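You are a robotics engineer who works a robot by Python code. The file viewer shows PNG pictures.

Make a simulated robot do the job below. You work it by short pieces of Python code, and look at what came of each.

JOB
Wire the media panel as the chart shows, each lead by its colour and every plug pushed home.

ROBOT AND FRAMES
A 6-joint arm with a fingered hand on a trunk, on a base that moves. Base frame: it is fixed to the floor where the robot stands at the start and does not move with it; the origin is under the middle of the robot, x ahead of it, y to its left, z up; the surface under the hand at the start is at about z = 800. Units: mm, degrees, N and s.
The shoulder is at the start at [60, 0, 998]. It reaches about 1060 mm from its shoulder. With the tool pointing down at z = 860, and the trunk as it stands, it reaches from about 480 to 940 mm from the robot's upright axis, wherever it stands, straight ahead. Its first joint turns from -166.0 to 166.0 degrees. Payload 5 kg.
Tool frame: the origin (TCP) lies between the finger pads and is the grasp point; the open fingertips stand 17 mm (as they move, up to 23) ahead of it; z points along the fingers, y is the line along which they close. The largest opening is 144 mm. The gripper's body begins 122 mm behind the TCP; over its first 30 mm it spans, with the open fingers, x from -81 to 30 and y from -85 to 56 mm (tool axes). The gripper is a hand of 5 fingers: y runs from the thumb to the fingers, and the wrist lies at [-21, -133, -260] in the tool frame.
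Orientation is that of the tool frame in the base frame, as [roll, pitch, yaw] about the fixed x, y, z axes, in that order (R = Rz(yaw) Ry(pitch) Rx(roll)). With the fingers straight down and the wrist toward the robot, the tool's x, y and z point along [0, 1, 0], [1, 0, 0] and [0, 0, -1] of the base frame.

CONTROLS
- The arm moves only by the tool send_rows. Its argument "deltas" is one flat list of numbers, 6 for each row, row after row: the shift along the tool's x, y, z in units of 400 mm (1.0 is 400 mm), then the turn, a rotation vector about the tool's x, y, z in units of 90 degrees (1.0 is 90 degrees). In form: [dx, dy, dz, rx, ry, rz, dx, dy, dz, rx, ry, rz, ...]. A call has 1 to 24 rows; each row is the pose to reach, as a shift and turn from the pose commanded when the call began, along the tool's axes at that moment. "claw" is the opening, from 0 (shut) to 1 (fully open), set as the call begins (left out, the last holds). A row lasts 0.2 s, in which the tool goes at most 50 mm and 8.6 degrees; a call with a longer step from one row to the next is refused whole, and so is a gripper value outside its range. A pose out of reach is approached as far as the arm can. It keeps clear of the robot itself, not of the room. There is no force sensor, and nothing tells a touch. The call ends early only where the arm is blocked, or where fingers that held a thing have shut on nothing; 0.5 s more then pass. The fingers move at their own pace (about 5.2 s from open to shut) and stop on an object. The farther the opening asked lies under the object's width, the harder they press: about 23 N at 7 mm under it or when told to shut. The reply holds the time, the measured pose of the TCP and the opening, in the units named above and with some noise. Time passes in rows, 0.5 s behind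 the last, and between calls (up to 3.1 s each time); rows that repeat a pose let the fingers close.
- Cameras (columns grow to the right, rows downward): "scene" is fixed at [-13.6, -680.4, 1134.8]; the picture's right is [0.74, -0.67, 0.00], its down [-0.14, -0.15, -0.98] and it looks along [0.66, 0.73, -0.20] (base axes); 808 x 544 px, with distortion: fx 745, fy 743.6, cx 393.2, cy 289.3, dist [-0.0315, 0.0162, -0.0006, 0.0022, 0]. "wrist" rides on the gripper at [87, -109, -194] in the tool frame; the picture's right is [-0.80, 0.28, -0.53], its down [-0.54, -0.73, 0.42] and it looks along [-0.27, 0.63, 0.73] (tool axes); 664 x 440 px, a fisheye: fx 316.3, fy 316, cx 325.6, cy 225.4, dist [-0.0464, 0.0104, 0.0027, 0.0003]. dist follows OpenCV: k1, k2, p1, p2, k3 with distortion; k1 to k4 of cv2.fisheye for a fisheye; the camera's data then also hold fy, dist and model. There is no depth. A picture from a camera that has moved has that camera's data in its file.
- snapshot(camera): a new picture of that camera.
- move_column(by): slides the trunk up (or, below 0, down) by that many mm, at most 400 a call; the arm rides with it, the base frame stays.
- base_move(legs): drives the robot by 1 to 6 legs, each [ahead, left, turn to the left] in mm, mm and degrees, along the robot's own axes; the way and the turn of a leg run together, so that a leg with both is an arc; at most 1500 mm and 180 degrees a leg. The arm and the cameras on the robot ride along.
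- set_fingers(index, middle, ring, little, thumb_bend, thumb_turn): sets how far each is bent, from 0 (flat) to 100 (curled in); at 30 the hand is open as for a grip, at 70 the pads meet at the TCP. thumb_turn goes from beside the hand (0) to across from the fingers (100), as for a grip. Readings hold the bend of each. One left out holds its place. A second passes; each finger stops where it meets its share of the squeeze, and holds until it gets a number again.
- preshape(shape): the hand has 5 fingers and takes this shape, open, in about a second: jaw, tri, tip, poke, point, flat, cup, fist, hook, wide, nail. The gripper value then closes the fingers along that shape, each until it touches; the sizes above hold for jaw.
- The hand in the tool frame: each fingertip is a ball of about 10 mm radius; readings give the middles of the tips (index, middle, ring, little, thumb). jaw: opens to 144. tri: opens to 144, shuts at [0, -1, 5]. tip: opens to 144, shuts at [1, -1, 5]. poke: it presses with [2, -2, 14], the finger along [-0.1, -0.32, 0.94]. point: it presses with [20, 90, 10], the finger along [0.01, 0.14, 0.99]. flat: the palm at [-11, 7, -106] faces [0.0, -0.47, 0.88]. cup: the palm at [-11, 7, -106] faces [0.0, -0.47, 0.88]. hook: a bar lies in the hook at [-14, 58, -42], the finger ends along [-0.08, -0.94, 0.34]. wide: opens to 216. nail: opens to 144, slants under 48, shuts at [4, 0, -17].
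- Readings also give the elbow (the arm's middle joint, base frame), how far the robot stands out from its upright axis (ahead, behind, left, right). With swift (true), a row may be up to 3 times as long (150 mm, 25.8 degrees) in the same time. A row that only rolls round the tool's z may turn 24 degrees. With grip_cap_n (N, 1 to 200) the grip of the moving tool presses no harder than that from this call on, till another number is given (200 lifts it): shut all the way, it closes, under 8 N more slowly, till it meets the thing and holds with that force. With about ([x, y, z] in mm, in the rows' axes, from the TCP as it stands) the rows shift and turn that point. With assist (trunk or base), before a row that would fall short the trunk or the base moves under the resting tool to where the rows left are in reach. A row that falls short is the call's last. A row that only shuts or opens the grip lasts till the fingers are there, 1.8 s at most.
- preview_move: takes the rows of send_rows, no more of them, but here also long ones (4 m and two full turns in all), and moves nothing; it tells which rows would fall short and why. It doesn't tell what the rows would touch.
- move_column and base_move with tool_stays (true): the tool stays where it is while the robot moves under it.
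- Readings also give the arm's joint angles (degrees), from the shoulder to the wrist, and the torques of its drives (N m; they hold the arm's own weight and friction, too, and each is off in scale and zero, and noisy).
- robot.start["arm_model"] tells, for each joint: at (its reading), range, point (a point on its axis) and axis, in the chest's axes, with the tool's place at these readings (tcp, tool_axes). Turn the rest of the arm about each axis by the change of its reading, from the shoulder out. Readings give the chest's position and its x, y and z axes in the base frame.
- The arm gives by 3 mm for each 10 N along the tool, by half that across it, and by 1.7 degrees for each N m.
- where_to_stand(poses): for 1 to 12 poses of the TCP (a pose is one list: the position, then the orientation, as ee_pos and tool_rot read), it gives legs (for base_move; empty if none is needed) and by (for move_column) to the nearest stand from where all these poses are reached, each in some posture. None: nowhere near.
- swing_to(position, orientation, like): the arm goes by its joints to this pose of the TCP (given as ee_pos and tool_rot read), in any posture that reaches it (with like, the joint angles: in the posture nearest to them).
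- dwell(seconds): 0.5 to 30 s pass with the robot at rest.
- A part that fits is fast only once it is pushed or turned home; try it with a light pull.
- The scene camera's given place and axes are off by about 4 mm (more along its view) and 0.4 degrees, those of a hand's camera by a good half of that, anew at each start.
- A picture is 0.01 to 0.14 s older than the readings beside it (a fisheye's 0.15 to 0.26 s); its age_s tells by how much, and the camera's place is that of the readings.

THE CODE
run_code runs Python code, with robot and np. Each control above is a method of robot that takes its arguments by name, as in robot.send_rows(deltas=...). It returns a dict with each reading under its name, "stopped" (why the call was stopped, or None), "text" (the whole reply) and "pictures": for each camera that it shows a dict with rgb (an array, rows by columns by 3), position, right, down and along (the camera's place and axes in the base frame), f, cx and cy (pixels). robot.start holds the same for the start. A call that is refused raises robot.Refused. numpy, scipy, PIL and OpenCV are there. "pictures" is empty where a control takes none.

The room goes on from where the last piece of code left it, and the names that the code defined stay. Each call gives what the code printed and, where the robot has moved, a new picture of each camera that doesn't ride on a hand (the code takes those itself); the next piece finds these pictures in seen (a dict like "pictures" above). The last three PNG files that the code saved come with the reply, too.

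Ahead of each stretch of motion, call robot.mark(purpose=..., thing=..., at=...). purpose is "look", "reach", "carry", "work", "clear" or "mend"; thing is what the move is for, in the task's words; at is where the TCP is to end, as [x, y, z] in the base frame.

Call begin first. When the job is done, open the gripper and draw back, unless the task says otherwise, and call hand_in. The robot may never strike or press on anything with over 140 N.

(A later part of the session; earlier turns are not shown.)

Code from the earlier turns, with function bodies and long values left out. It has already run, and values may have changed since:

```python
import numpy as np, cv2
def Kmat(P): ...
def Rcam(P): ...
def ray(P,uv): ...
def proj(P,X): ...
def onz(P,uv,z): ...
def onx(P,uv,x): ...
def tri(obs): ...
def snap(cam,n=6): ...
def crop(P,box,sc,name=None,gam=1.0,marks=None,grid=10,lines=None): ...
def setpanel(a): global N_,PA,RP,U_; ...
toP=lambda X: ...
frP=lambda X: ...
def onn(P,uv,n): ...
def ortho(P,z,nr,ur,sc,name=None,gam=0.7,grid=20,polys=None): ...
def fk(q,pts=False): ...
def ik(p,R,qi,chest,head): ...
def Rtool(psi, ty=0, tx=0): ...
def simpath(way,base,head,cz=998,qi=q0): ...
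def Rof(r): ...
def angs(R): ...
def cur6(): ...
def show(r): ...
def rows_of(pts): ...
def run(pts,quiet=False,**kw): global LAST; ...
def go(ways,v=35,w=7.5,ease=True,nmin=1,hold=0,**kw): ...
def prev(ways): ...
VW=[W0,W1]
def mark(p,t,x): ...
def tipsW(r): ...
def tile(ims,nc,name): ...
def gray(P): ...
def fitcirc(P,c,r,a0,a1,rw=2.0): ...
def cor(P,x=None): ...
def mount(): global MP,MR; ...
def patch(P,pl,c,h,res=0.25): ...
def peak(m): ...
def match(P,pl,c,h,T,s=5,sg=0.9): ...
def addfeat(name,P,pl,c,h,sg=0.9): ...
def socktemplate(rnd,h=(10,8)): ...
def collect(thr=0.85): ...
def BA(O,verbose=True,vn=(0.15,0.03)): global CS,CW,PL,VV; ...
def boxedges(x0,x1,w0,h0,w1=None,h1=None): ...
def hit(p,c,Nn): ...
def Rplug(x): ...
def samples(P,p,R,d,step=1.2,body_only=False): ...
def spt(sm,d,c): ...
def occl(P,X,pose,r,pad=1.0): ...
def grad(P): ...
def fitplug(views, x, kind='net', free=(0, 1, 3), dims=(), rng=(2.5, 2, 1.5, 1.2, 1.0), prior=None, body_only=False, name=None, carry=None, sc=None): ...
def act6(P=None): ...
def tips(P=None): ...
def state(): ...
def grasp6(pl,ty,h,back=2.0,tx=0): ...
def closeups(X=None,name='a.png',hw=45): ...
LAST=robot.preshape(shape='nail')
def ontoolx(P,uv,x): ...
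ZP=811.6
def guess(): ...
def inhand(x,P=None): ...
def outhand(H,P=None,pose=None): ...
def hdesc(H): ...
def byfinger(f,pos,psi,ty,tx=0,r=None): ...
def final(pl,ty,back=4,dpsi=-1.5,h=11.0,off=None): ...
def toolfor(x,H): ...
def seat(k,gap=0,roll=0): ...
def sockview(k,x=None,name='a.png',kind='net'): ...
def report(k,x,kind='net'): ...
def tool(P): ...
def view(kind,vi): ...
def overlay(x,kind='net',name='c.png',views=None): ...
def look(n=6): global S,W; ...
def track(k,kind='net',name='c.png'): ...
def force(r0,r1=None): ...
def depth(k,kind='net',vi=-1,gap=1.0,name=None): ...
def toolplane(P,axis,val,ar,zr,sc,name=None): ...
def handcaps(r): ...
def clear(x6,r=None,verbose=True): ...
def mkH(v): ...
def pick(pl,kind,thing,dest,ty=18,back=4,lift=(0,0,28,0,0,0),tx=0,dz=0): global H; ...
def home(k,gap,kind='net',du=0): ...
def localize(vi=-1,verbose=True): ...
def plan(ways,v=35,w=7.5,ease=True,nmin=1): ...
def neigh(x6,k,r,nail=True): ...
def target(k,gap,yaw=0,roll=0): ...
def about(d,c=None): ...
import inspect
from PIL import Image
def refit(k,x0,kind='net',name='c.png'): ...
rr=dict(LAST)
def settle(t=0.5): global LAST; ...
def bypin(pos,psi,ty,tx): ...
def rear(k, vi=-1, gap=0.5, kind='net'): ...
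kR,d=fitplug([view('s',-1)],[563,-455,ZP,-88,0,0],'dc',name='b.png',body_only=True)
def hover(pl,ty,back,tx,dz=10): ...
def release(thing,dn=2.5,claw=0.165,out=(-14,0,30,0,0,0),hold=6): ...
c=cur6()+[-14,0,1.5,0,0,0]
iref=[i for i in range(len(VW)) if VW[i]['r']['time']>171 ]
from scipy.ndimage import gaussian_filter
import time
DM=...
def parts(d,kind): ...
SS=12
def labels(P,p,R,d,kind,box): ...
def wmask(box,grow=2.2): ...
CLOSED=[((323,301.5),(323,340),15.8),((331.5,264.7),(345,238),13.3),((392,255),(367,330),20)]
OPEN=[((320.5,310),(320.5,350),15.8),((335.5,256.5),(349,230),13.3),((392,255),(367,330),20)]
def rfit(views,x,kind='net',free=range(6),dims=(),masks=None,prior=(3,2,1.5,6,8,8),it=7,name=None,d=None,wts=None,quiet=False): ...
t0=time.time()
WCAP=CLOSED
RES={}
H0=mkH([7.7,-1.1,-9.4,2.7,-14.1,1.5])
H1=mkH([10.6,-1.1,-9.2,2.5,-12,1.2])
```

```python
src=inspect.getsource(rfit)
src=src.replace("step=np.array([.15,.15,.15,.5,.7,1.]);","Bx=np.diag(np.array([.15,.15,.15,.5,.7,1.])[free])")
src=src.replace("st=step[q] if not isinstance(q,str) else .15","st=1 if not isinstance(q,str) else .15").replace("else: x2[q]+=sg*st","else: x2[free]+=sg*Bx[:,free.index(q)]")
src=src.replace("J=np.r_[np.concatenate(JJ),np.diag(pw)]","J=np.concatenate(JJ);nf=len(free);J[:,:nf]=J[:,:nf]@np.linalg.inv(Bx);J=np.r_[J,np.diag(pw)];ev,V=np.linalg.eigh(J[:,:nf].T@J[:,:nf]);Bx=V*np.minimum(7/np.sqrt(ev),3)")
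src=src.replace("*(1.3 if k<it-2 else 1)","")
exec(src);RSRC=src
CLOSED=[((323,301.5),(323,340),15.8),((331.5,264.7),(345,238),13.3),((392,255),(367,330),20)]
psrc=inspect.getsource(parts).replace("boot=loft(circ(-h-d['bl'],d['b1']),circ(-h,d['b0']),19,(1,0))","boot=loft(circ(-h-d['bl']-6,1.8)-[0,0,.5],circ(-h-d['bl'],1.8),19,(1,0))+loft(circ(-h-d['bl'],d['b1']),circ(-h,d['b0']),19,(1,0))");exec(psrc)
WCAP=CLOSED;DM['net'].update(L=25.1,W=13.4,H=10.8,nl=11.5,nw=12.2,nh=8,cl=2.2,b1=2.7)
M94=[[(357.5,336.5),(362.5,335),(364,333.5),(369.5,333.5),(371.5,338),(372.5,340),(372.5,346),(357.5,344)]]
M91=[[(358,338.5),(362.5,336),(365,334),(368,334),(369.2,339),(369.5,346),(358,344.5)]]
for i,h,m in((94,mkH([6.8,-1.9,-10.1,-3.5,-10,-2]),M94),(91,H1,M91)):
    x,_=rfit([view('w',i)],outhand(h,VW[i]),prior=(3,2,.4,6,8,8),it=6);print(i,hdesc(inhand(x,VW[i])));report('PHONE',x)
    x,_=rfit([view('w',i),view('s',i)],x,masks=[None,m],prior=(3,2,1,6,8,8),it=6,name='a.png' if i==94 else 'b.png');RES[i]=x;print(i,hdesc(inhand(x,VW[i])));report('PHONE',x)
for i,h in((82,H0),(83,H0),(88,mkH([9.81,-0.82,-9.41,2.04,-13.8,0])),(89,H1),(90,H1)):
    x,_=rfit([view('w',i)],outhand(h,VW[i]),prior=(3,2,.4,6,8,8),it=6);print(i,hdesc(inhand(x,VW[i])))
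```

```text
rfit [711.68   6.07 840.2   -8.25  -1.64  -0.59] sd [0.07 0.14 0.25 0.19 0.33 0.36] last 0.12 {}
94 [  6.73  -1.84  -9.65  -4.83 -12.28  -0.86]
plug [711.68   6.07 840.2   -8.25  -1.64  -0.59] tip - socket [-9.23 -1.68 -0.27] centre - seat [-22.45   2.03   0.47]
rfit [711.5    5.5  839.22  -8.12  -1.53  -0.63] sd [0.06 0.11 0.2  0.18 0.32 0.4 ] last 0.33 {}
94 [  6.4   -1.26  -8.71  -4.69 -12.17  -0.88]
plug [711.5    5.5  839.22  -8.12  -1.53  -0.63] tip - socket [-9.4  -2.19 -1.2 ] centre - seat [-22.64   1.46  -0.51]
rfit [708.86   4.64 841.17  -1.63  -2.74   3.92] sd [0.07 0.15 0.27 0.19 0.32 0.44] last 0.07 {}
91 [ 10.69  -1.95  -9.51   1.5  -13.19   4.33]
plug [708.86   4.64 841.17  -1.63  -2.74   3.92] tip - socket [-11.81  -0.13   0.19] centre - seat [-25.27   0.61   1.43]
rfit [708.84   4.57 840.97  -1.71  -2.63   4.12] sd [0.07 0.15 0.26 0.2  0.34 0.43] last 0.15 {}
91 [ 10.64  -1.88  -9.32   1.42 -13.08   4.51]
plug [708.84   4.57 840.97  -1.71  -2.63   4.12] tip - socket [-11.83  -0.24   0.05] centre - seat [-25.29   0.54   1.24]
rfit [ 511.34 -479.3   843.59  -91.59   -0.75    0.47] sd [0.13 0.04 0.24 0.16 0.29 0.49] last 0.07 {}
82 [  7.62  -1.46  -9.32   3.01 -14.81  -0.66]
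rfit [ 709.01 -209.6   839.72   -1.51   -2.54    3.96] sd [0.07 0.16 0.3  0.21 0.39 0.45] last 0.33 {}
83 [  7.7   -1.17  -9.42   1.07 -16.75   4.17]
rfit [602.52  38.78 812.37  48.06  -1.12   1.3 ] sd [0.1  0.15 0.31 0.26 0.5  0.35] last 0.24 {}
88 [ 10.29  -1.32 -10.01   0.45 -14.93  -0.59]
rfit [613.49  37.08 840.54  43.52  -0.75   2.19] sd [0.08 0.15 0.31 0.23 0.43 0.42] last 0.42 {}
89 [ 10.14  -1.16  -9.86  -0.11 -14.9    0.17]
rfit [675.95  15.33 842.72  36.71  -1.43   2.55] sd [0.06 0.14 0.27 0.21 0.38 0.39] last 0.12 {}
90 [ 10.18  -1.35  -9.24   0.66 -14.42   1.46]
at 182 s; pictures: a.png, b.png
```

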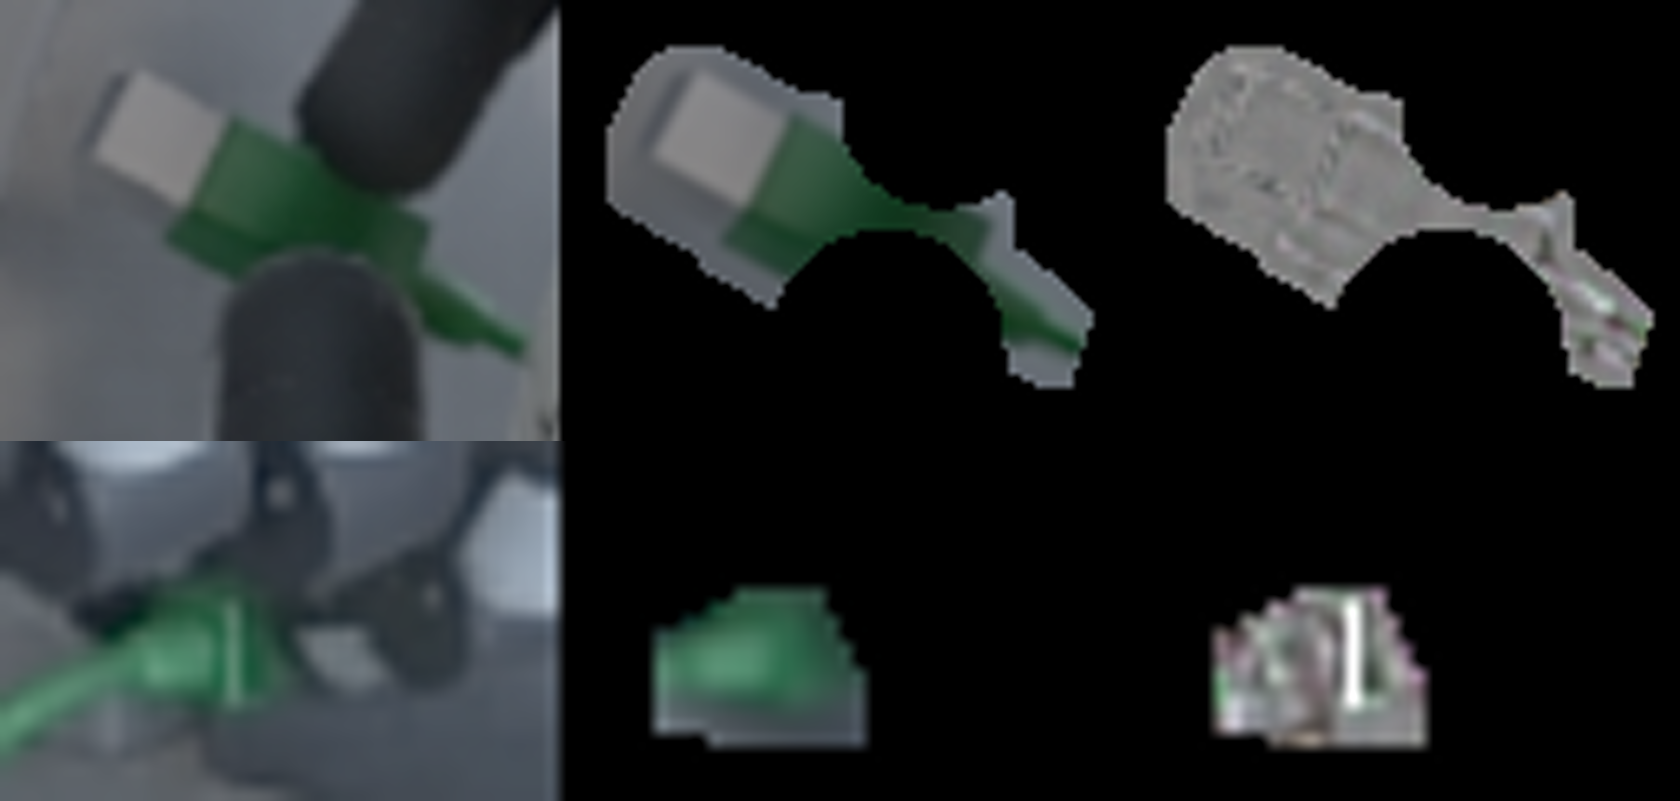

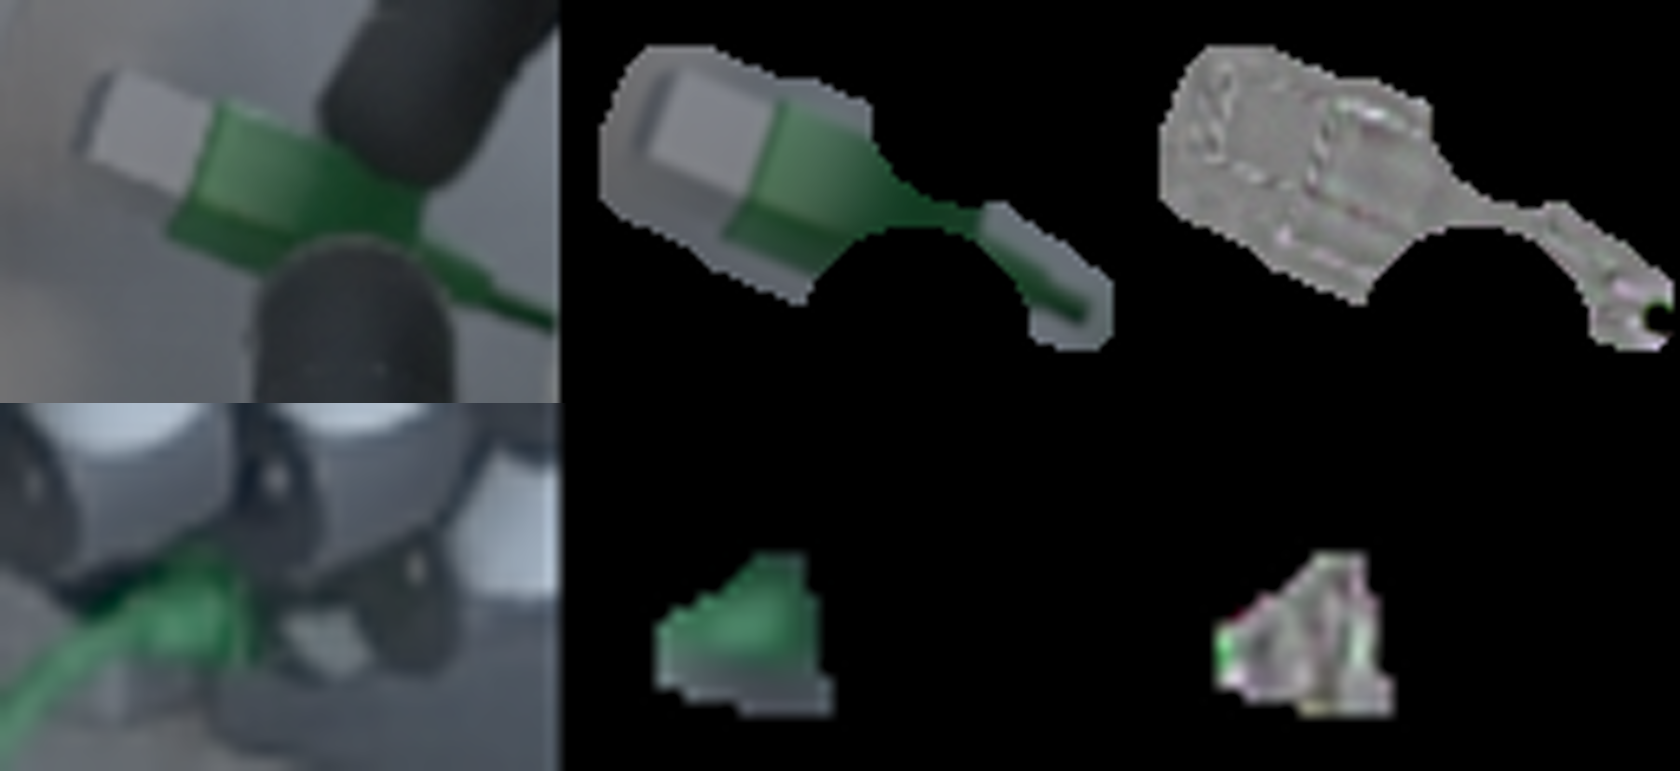

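```python
H=mkH([6.55,-1.55,-9.3,-4.3,-11.7,-2.0])
c=about([7.8,0.9,0.7,5,1.2,1.2]);mark('work','green plug into PHONE',c+[15,0,0,0,0,0])
go([c],v=4,w=2.5,hold=1);look(12);state();R0=LAST
x,e=track('PHONE')
x,_=rfit([view('w',-1)],x,prior=(3,2,.4,6,1,3),it=5,masks=[[[(296,255),(318,255),(316,268),(325,279),(322,283),(308,289),(304,297),(286,290)],[(334,280),(348,272),(352,305),(341,305),(337,291),(331,284)]]],name='a.png');print(hdesc(inhand(x)));report('PHONE',x)
```

```text
stopped None t 183.5 meas [713.73   3.16 829.8 ] [ 1.43 11.6   0.59] cmd [715.64   4.86 829.47   1.41  11.54   0.53] w 8.0
  idx [4.4, 12.5, -16.6] thumb [2.9, -16.3, -16.5] q [-44.8, 25.6, 0.0, 84.4, -67.6, 100.6, 102.6] tau [0.52, -28.01, -0.02, -12.45, -2.1, -0.45, 0.09] cz 883.9
act [714.77   4.02 830.15   1.15  11.61   0.69] act-cmd [-0.87 -0.83  0.69 -0.26  0.07  0.16] tips [716.    -8.66 847.15 713.97  20.11 847.09]
Traceback (most recent call last):
  File "code111", line 4, in <module>
    x,e=track('PHONE')
        ~~~~~^^^^^^^^^
  File "code37", line 6, in track
    x,d=fitplug([view('w',-1)],outhand(H),kind,free=range(6),prior=[2,1,.3,1,.7,1],body_only=(kind=='dc'));print('inhand',hdesc(inhand(x)));e=report(k,x,kind);overlay(x,kind,name);return x,e
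        ~~~~~~~^^^^^^^^^^^^^^^^^^^^^^^^^^^^^^^^^^^^^^^^^^^^^^^^^^^^^^^^^^^^^^^^^^^^^^^^^^^^^^^^^^^^^^^^^^^
  File "code17", line 86, in fitplug
    p,R=pose(x,P);sm=samples(P,p,R,d,body_only=body_only);c=R.T@(P['position']-p);A,T=spt(sm,d,c);X=p+A@R.T
                     ~~~~~~~^^^^^^^^^^^^^^^^^^^^^^^^^^^^^
  File "code17", line 29, in samples
    c=R.T@(P['position']-p);PP=parts(d);out=[];rnd=d['nw']==d['nh']
                               ~~~~~^^^
TypeError: parts() missing 1 required positional argument: 'kind'
at 184 s; pictures: scene
```

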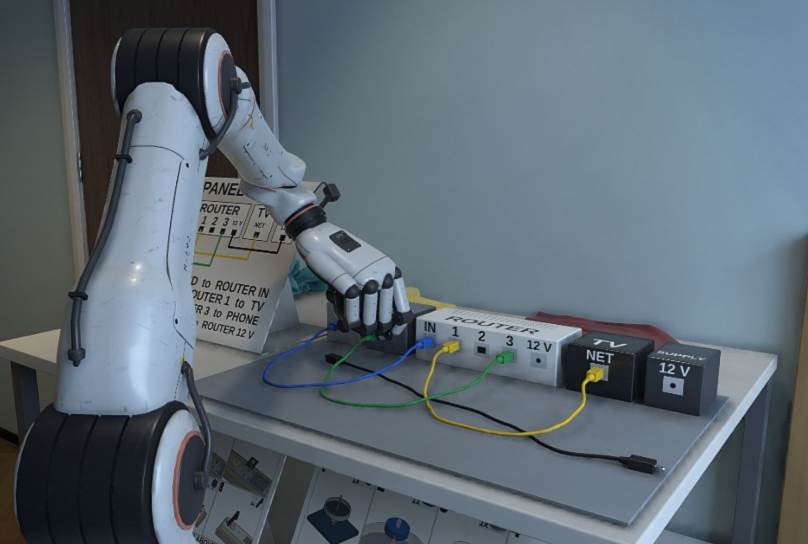

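```python
import linecache,ast
s17=''.join(linecache.getlines('code17'))
exec(psrc.replace('def parts(','def parts2('));exec(inspect.getsource(labels).replace('parts(d,kind)','parts2(d,kind)'))
for nd in ast.parse(s17).body:
    if isinstance(nd,ast.FunctionDef) and nd.name=='parts': exec(ast.get_source_segment(s17,nd))
x,e=track('PHONE')
x,_=rfit([view('w',-1)],x,prior=(3,2,.4,6,.5,3),it=5,masks=[[[(296,255),(318,255),(316,268),(325,279),(322,283),(308,289),(304,297),(286,290)],[(334,280),(348,272),(352,305),(341,305),(337,291),(331,284)]]],name='a.png');print(hdesc(inhand(x)));report('PHONE',x)
```

```text
fit [719.06   5.26 840.5   -3.21  -0.08  -0.97] {} sd [0.12 0.22 0.32 0.67 0.66 0.98] n [43] rms 1.13
inhand [  6.3   -1.27  -9.25  -4.45 -11.61  -2.55]
plug [719.06   5.26 840.5   -3.21  -0.08  -0.97] tip - socket [-1.62 -0.22  0.72] centre - seat [-15.08   1.23   0.76]
rfit [719.24   5.26 839.98  -4.07  -0.89   0.25] sd [0.07 0.16 0.29 0.19 0.32 0.41] last 0.43 {}
[  6.37  -1.27  -8.71  -5.36 -12.39  -1.5 ]
plug [719.24   5.26 839.98  -4.07  -0.89   0.25] tip - socket [-1.46 -0.6  -0.15] centre - seat [-14.89   1.23   0.25]
at 184 s; pictures: c.png, a.png
```

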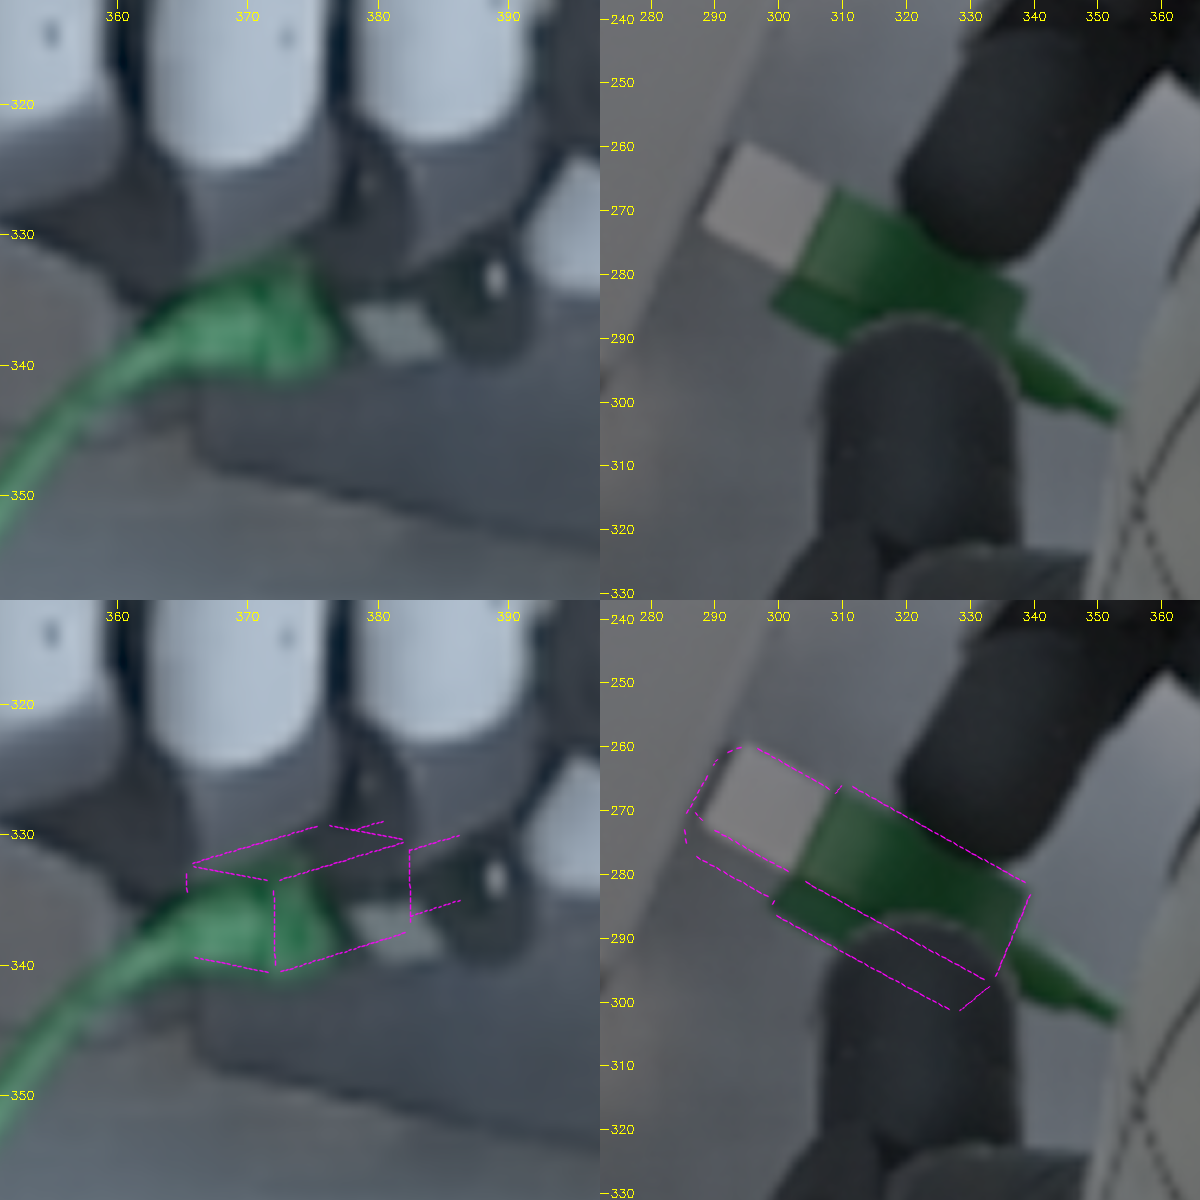

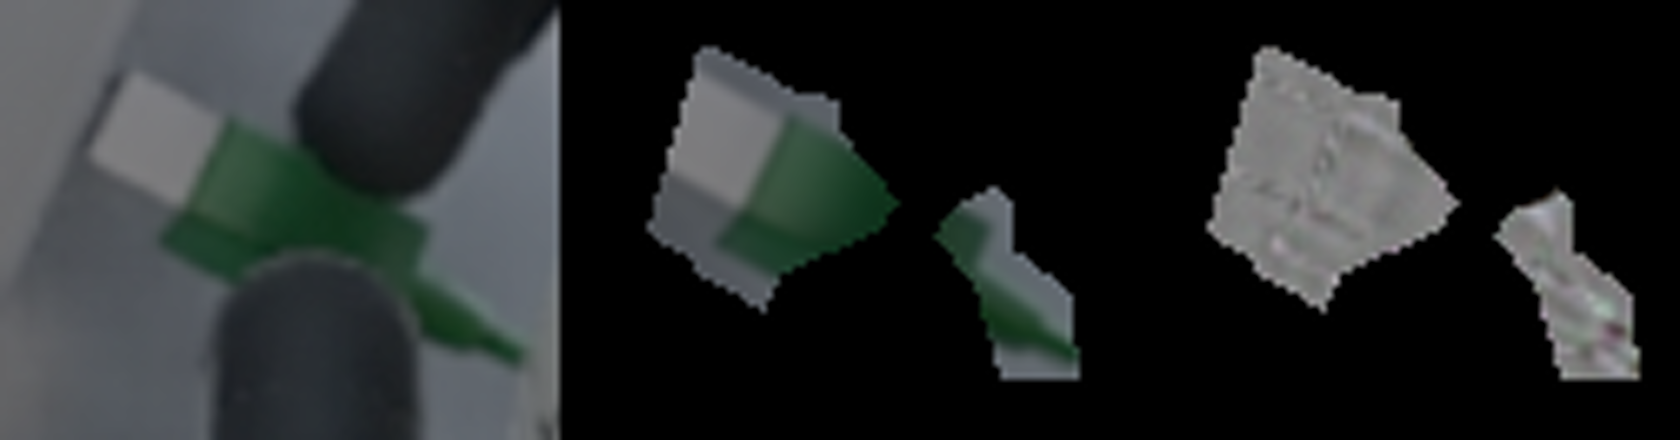

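```python
c=about([0.8,0.25,0.3,1.0,0,0.2])
run([c,c+[1.5,0,0,0,0,0],c+[3,0,0,0,0,0],c+[4.4,0,0,0,0,0]]);look();state();force(R0)
x,e=track('PHONE')
```

```text
stopped None t 184.6 meas [718.15   4.65 828.9 ] [ 2.43 11.7   0.59] cmd [720.87   5.06 829.76   2.41  11.54   0.73] w 8.0
  idx [4.4, 12.5, -16.6] thumb [2.9, -16.3, -16.5] q [-44.6, 25.8, 0.0, 84.0, -67.6, 100.0, 101.9] tau [0.38, -28.3, -0.09, -12.79, -2.32, -0.9, 0.11] cz 883.9
act [718.54   4.42 829.69   2.36  11.58   0.7 ] act-cmd [-2.33 -0.64 -0.07 -0.05  0.04 -0.03] tips [720.04  -8.24 846.68 717.41  20.48 846.63]
force on world (n,u,z) [ 1.73  0.59 -0.07]
fit [722.75   5.6  840.17  -2.38   0.04  -1.32] {} sd [0.18 0.23 0.3  0.81 0.76 1.3 ] n [35] rms 1.11
inhand [  6.27  -1.14  -9.4   -4.83 -11.44  -2.99]
plug [722.75   5.6  840.17  -2.38   0.04  -1.32] tip - socket [2.1  0.5  0.46] centre - seat [-11.38   1.57   0.44]
at 185 s; pictures: scene, c.png
```

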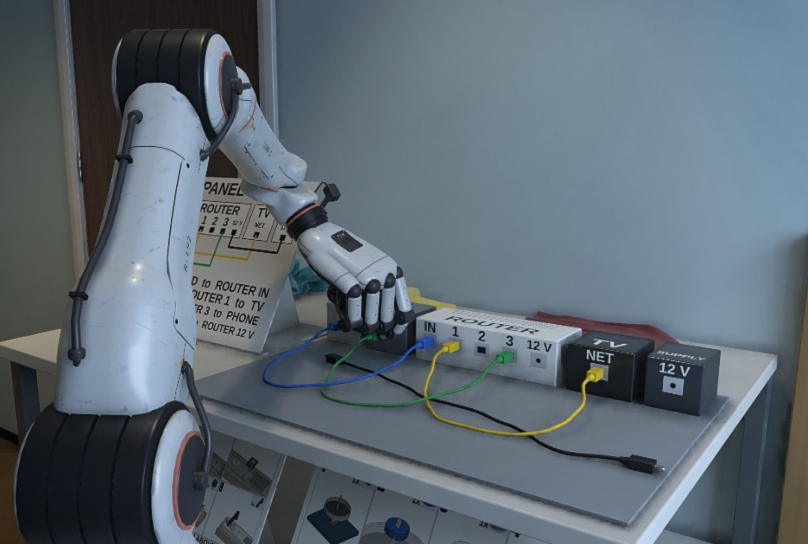

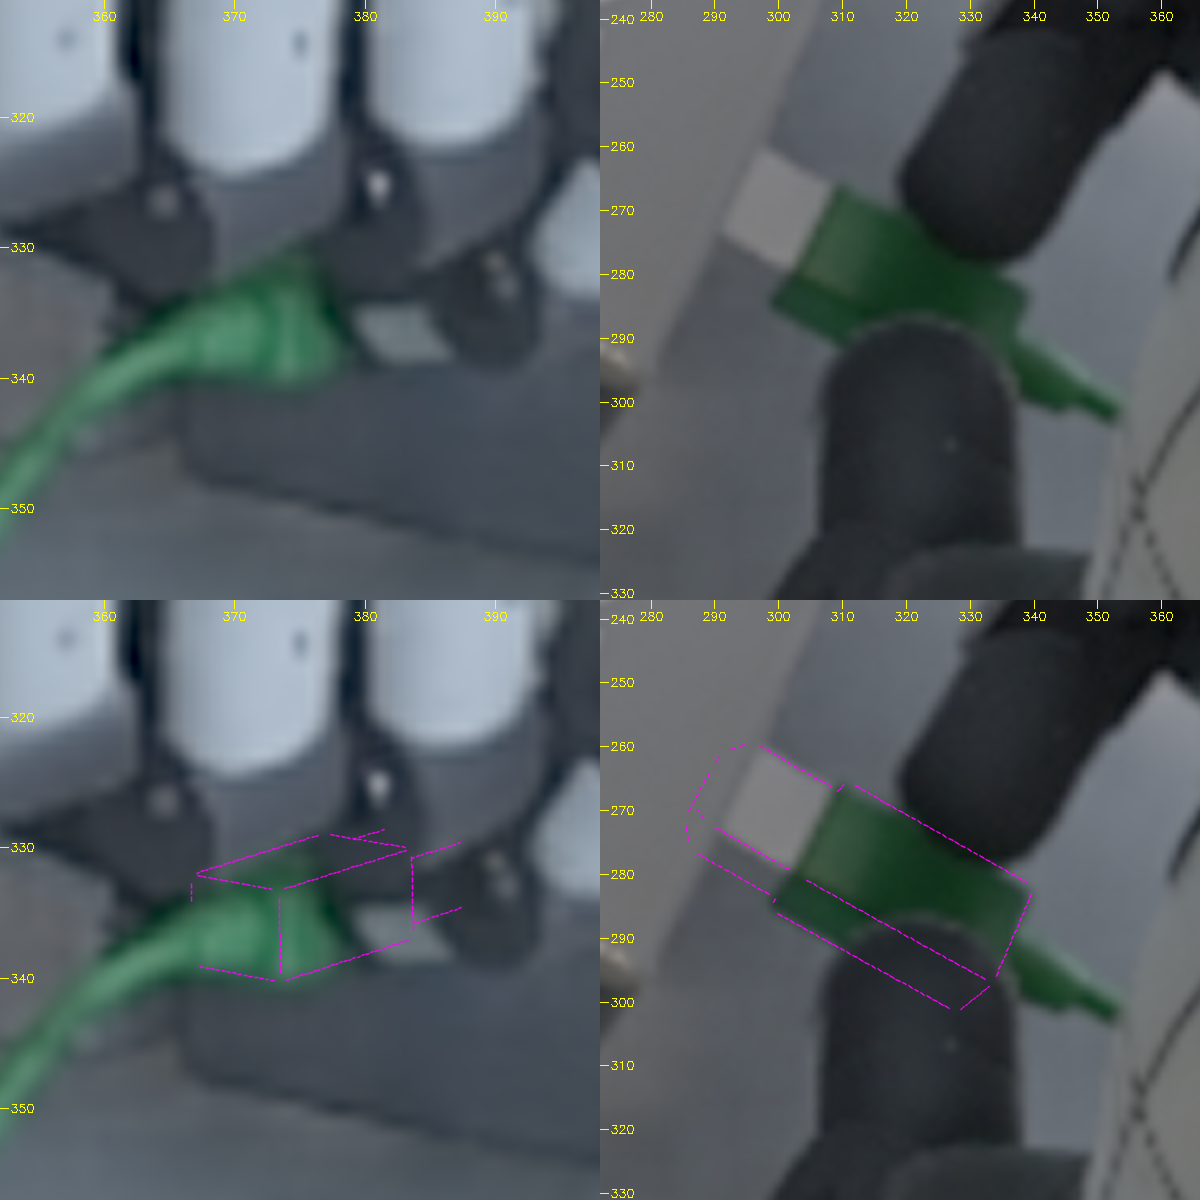

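```python
c=about([1.2,-0.5,0,0.3,0,0.8])
run([c,c+[1.5,-.1,0,0,0,0],c+[3,-.2,0,0,0,0],c+[4.3,-.3,0,0,0,0]],claw=0,grip_cap_n=20);look();state();force(R0)
x,e=track('PHONE')
```

```text
stopped None t 185.6 meas [722.39   3.93 830.6 ] [ 2.95 11.7   1.18] cmd [726.37   4.39 829.74   2.71  11.54   1.53] w 8.4
  idx [4.4, 12.5, -16.6] thumb [2.3, -15.8, -17.2] q [-44.2, 25.8, 0.0, 83.8, -66.9, 98.9, 101.6] tau [0.01, -28.42, -0.15, -14.07, -2.62, -1.44, 0.19] cz 883.9
act [723.21   2.78 830.1    2.84  11.68   1.21] act-cmd [-3.16 -1.61  0.36  0.13  0.14 -0.32] tips [724.8  -10.02 846.98 721.22  18.13 847.74]
force on world (n,u,z) [3.9 1.7 0.6]
fit [726.45   3.87 840.56   1.02  -0.29  -0.39] {} sd [0.19 0.2  0.3  0.73 0.73 1.  ] n [29] rms 1.01
inhand [  5.33  -1.15  -9.56  -1.86 -11.92  -1.97]
plug [726.45   3.87 840.56   1.02  -0.29  -0.39] tip - socket [5.81 0.31 0.7 ] centre - seat [-7.69 -0.16  0.83]
at 186 s; pictures: scene, c.png
```

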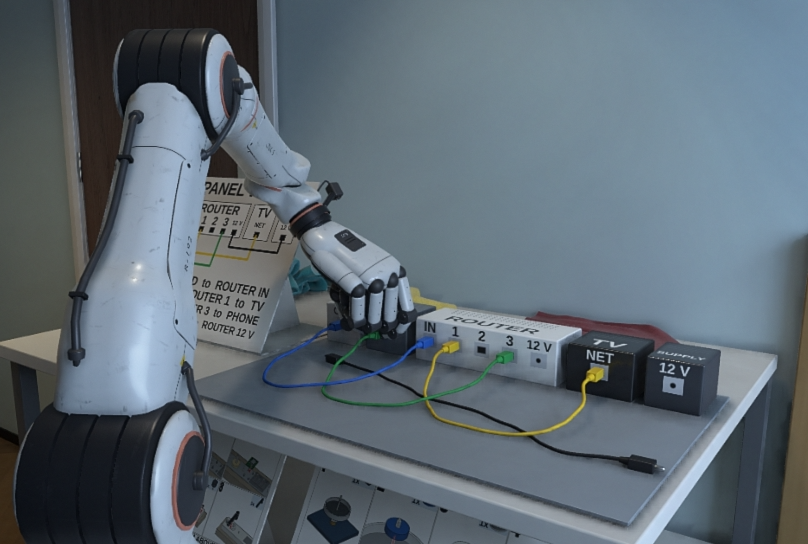

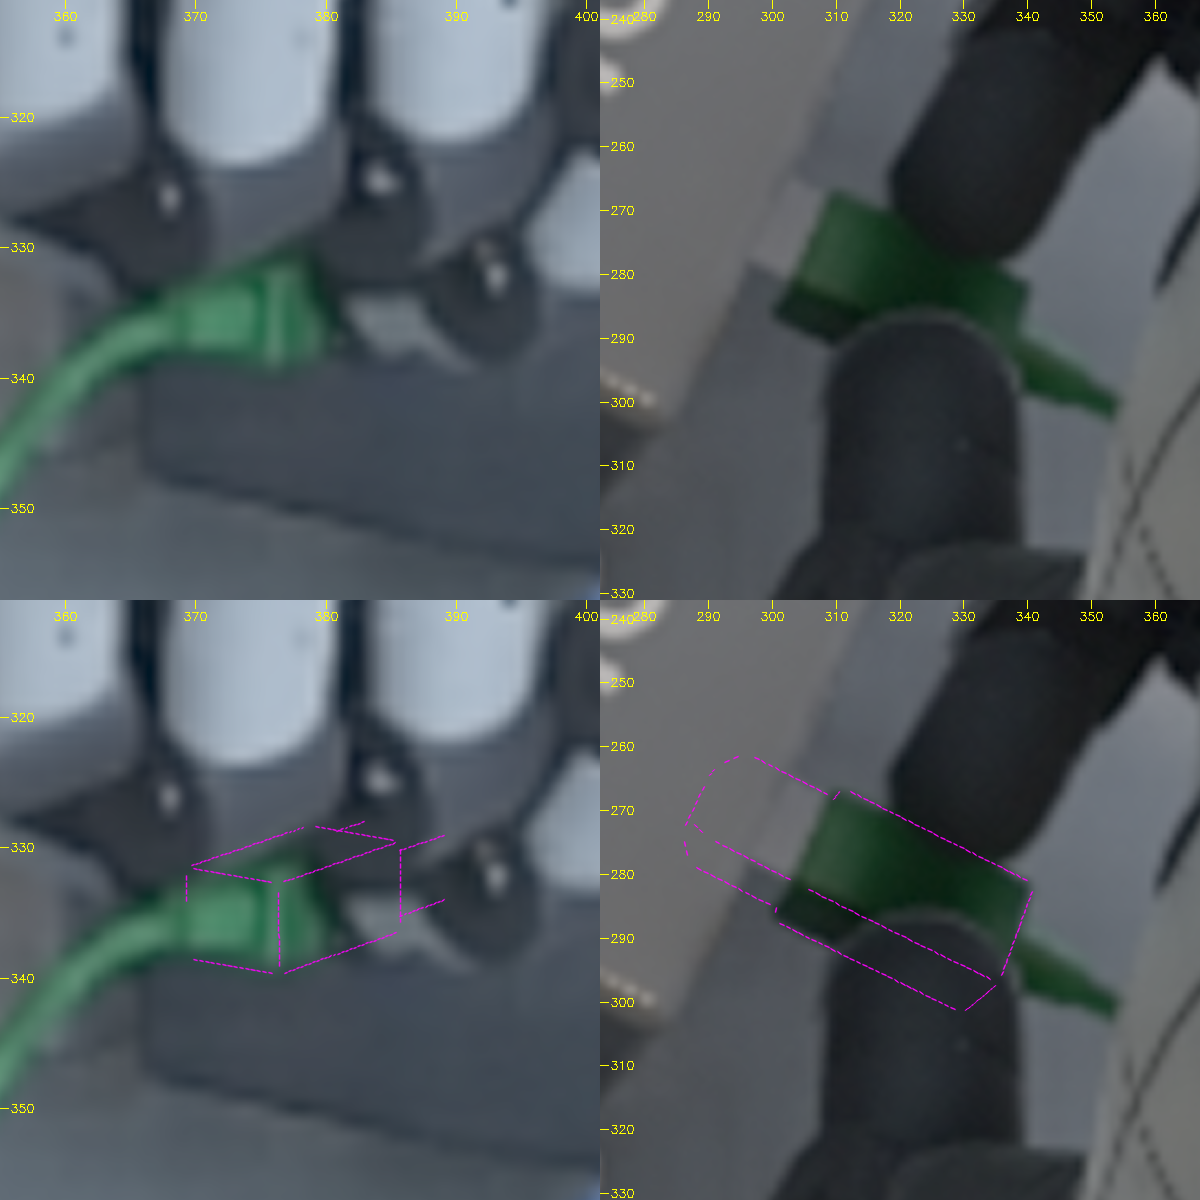

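```python
H=inhand(x);c=cur6()
c1=about([4,0,-0.4,-3.5,3,0],c);c2=about([7.7+4.5,0,-0.4,-4.5,4,0],c)
go([c1,c2],v=3.5,claw=0,grip_cap_n=22);look();state();F=force(R0)
x=depth('PHONE',gap=0.5,name='c.png');rear('PHONE');print(hdesc(inhand(x)),neigh(act6(),'FEED',rr))
```

```text
stopped None t 187.0 meas [732.39   2.88 829.1 ] [-1.93 15.51  1.64] cmd [739.24   4.63 829.14  -1.79  15.54   1.53] w 7.8
  idx [4.4, 14.0, -15.6] thumb [1.2, -17.0, -18.4] q [-44.4, 27.0, 0.0, 82.8, -67.7, 99.1, 108.1] tau [2.17, -29.31, -0.31, -17.72, -4.29, -4.01, 0.59] cz 883.0
act [732.93   3.83 829.98  -1.76  15.67   1.76] act-cmd [-6.31 -0.8   0.84  0.03  0.14  0.24] tips [732.5  -10.66 845.75 729.62  20.37 848.54]
force on world (n,u,z) [15.35  2.54  0.42]
fit [733.66   4.23 839.73   0.15   0.     0.  ] {} sd [0.2  0.16] n [17] rms 1.01
PHONE gap 0.47
PHONE rear gap [(0.2, 43), (0.4, 55), (0.65, 43), (0.9, 16), (0.0, 3), (1.0, 8), (1.6, 19)]
[  3.33  -0.72  -9.18   1.98 -15.72  -1.23] [25.06 24.53  2.79]
at 187 s; pictures: scene, c.png
```

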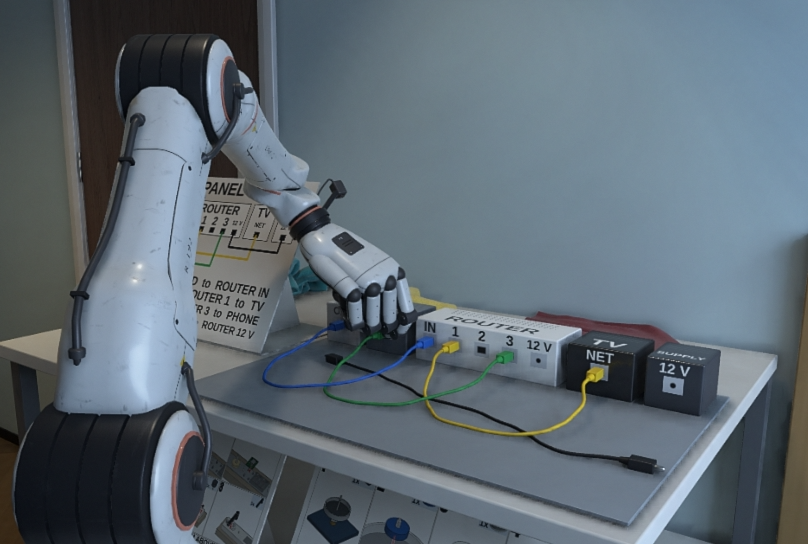

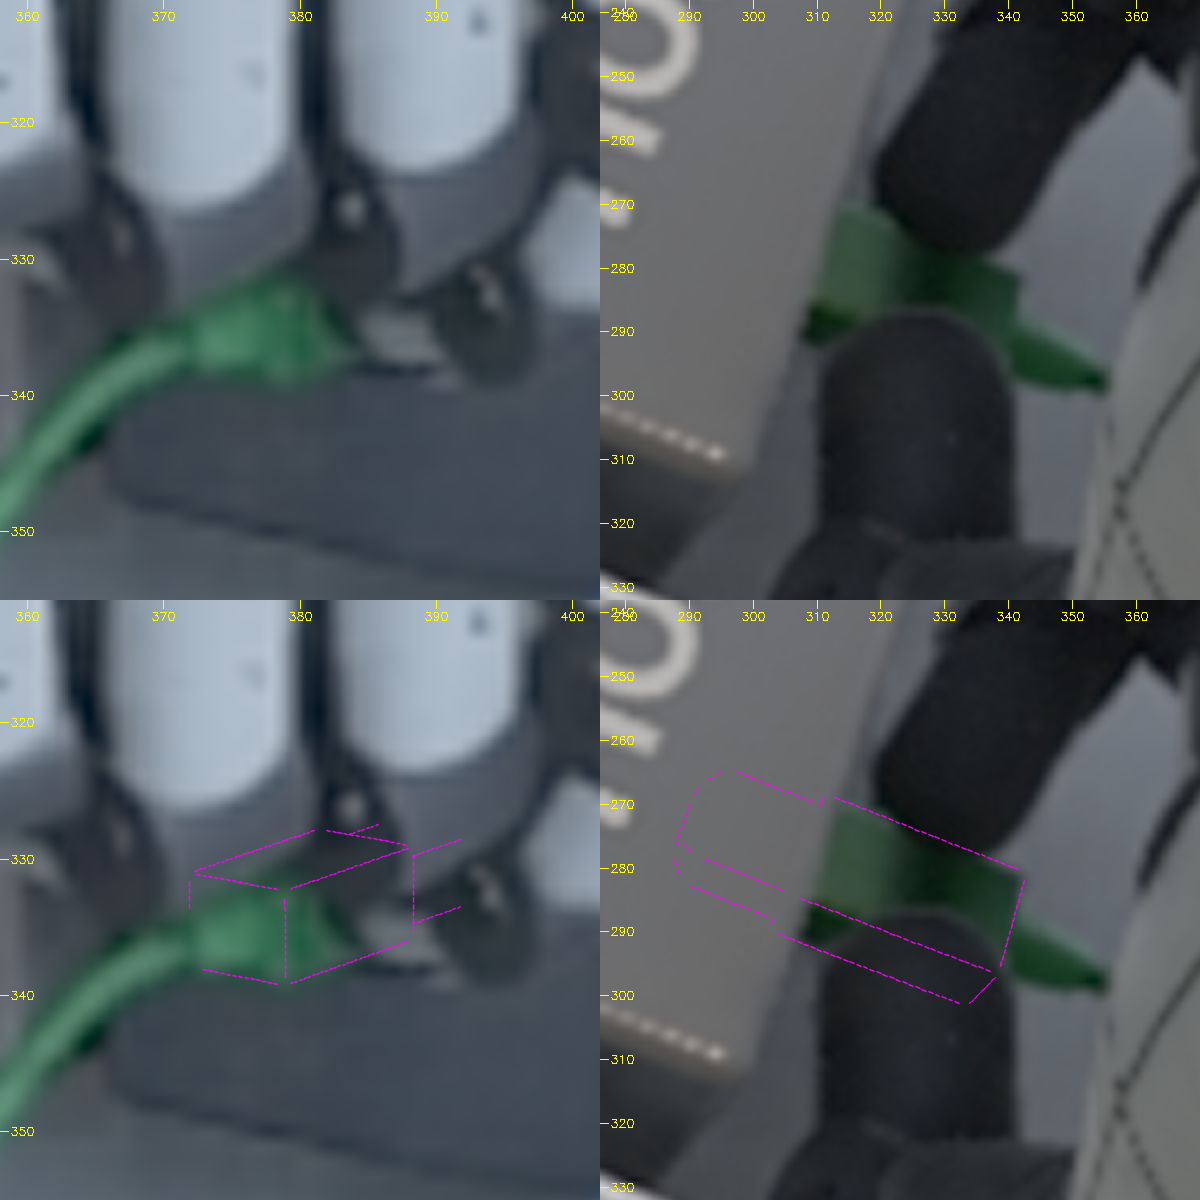

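```python
go([cur6()+[-10.5,0,0,0,0,0]],v=6);look(10);state();force(R0);depth('PHONE',gap=0.5)
for k in('FEED','PHONE','IN','1'): rear(k)
ortho(view('s',-1),810,(430,760),(-520,170),2.4,'a.png')
ortho(view('w',-1),845.3,(695,765),(-140,115),6.5,'b.png');
```

```text
stopped None t 188.0 meas [730.48   4.42 829.8 ] [-1.43 15.61  1.64] cmd [728.74   4.63 829.14  -1.79  15.54   1.53] w 7.7
  idx [4.0, 13.4, -16.0] thumb [4.2, -16.7, -18.5] q [-44.6, 26.2, 0.0, 83.9, -67.6, 98.6, 108.6] tau [-0.62, -28.42, -0.4, -12.52, -1.6, 0.25, 0.01] cz 883.5
act [731.67   3.34 829.63  -1.56  15.88   1.67] act-cmd [ 2.94 -1.29  0.49  0.24  0.34  0.15] tips [730.76 -10.52 845.71 731.09  19.5  849.05]
force on world (n,u,z) [-3.61  0.78  1.7 ]
fit [733.63   3.59 839.73   0.15   0.     0.  ] {} sd [0.15 0.15] n [17] rms 0.77
PHONE gap 0.5
FEED rear gap [(0.0, 31), (-0.3, 28), (-0.45, 23), (-0.2, 31), (0.0, 33), (0.1, 37), (0.0, 31)]
PHONE rear gap [(0.4, 50), (0.65, 57), (0.75, 40), (0.3, 27), (-0.25, 4), (0.75, 8), (1.6, 19)]
IN rear gap []
1 rear gap [(0.85, 24), (0.6, 22), (0.6, 15), (0.9, 23), (1.8, 13), (1.15, 25), (0.85, 35)]
at 188 s; pictures: scene, a.png, b.png
```

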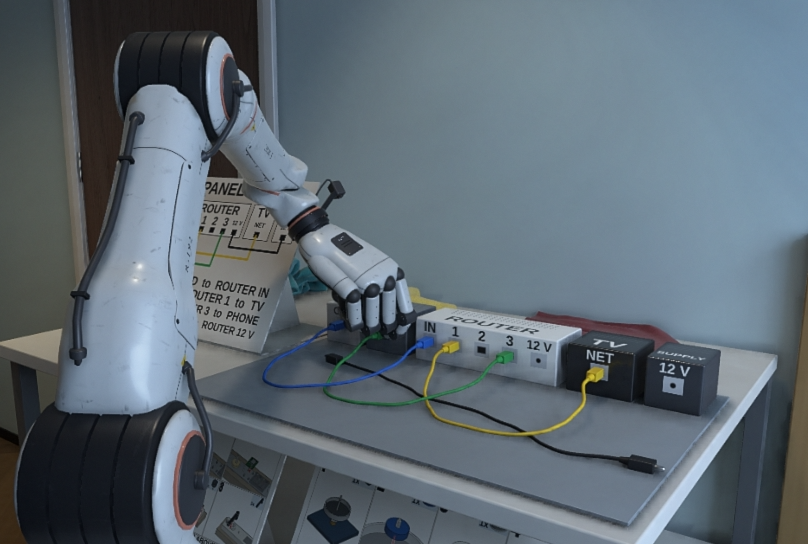

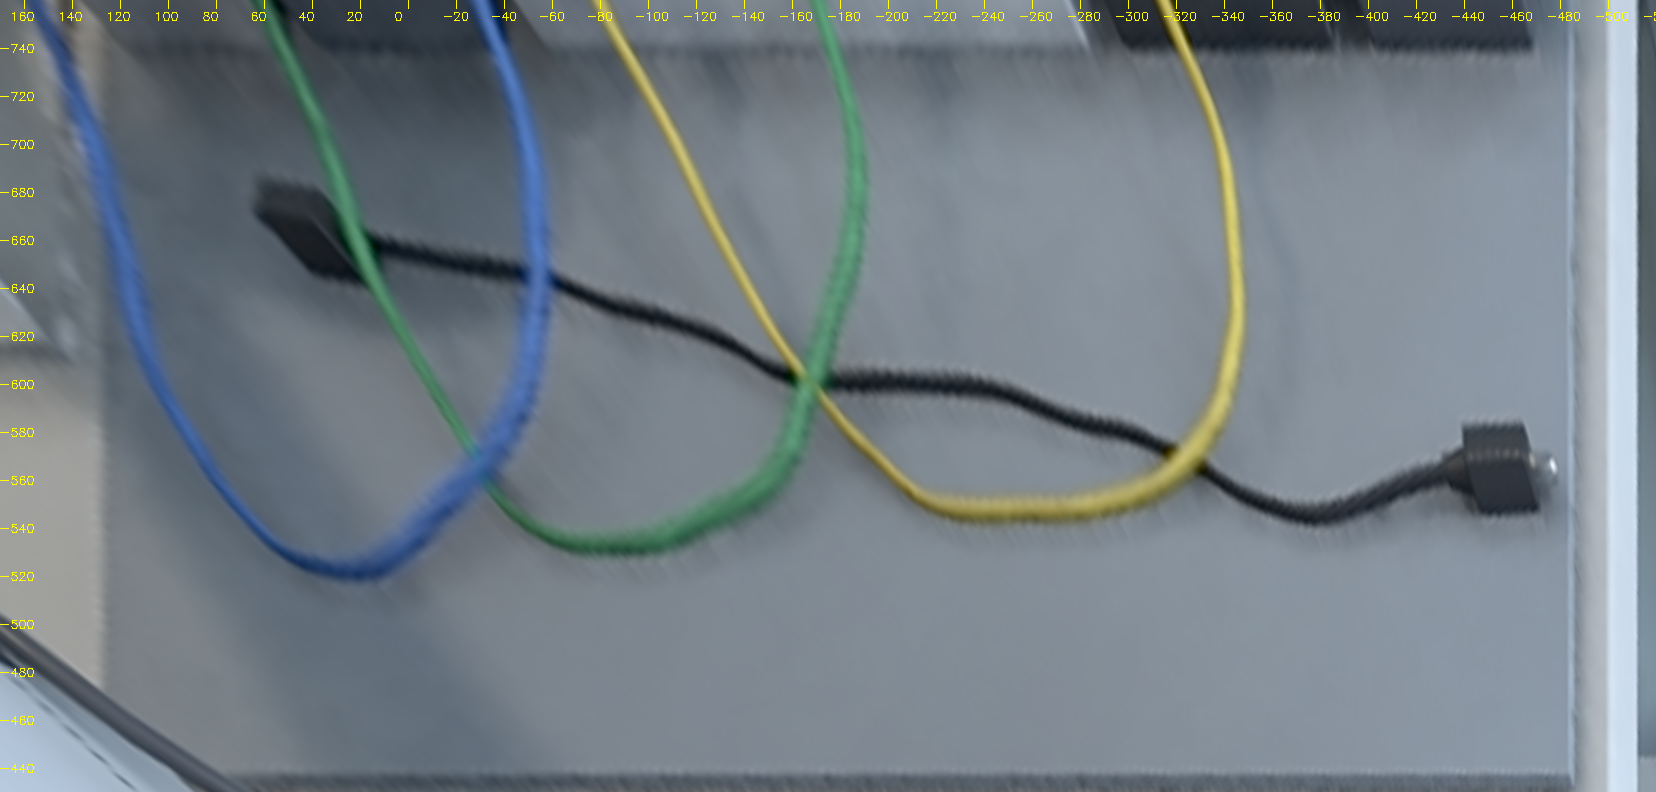

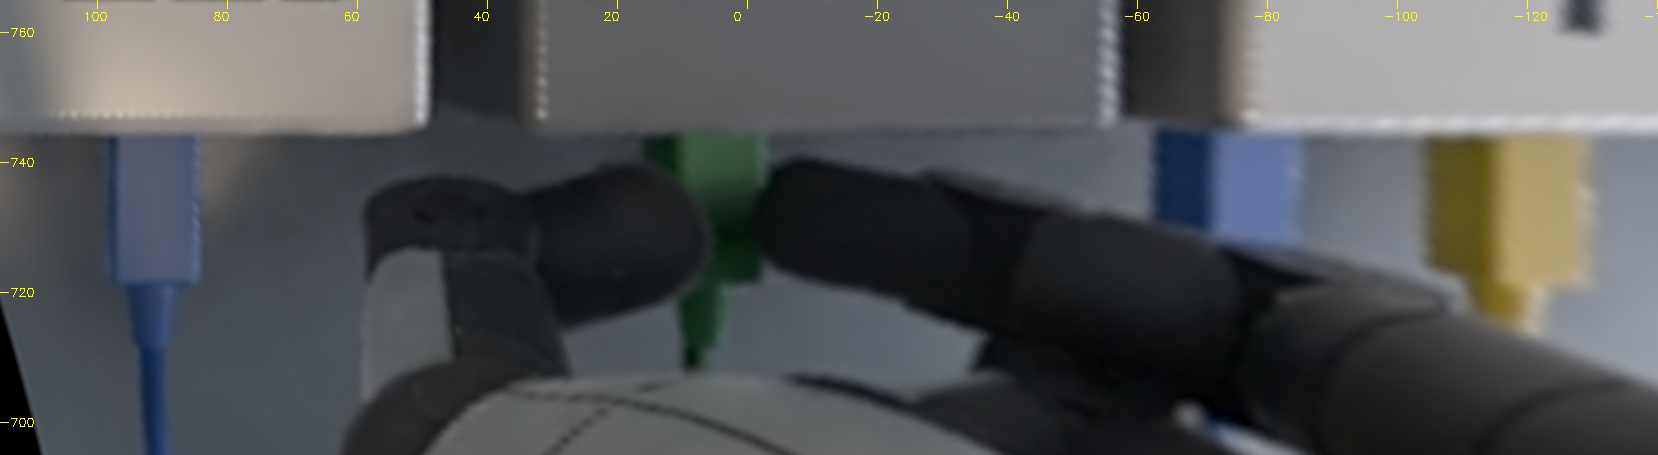

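```python
kR,d=fitplug([view('s',-1)],kR,'dc',body_only=True)
hv=hover(kR+[-1,0,0,0,0,0],14,6,2)
ways=[[640,-240,878,-42,14,2],hv+[6,18,22,4,0,0],hv];prev(ways+[[650,-560,832,-75,14,2],[625,-752,834,-62,14,2]])
release('green plug in PHONE',dn=3,out=(-18,-8,32,-1,0,0))
mark('reach','black plug',hv-[0,0,10,0,0,0])
go(ways);look();state()
pl,d=fitplug([view('w',-1)],kR,'dc',rng=(4,3,2,1.5,1),body_only=True);print(hdesc(inhand(pl)));overlay(pl,'dc')
```

```text
fit [ 560.51 -456.76  811.6   -87.84    0.      0.  ] {} sd [0.15 0.19 1.15] n [84] rms 0.73
every row is in reach
fingertips at the last pose, as now bent (base frame): [[761.0, -612.0, 850.0], [751.0, -579.0, 911.0], [736.0, -557.0, 915.0], [726.0, -542.0, 918.0], [782.0, -592.0, 852.0]]
stopped None t 190.3 meas [713.07  -6.42 861.4 ] [-2.66 15.71  1.54] cmd [713.74  -3.37 861.14  -2.79  15.54   1.53] w 24.7
  idx [3.2, 22.7, -15.7] thumb [2.9, -23.1, -18.8] q [-44.8, 22.3, 0.0, 84.9, -68.9, 102.7, 105.9] tau [0.18, -26.89, -0.48, -12.92, -2.28, -0.48, 0.03] cz 883.5
stopped None t 194.1 meas [ 557.08 -451.42  810.7 ] [-89.16  13.91   2.14] cmd [ 558.86 -449.94  810.07  -89.34   14.      2.  ] w 24.7
  idx [3.2, 22.7, -15.7] thumb [3.4, -22.8, -17.6] q [6.3, 23.4, 0.0, 90.4, -62.4, 118.9, 128.6] tau [-0.7, -25.28, -0.32, -11.53, -1.38, 0.45, -0.02] cz 884.2
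act [ 558.06 -451.18  810.14  -89.13   13.99    2.14] act-cmd [-0.8  -1.24  0.08  0.21 -0.01  0.14] tips [ 534.77 -450.84  825.29  580.16 -449.89  828.88]
fit [ 560.8  -455.67  811.6   -87.68    0.      0.  ] {} sd [0.07 0.14 0.59] n [45] rms 0.91
[  4.72  -2.72  -0.22   1.49 -14.04  -1.78]
at 194 s; pictures: scene, c.png
```

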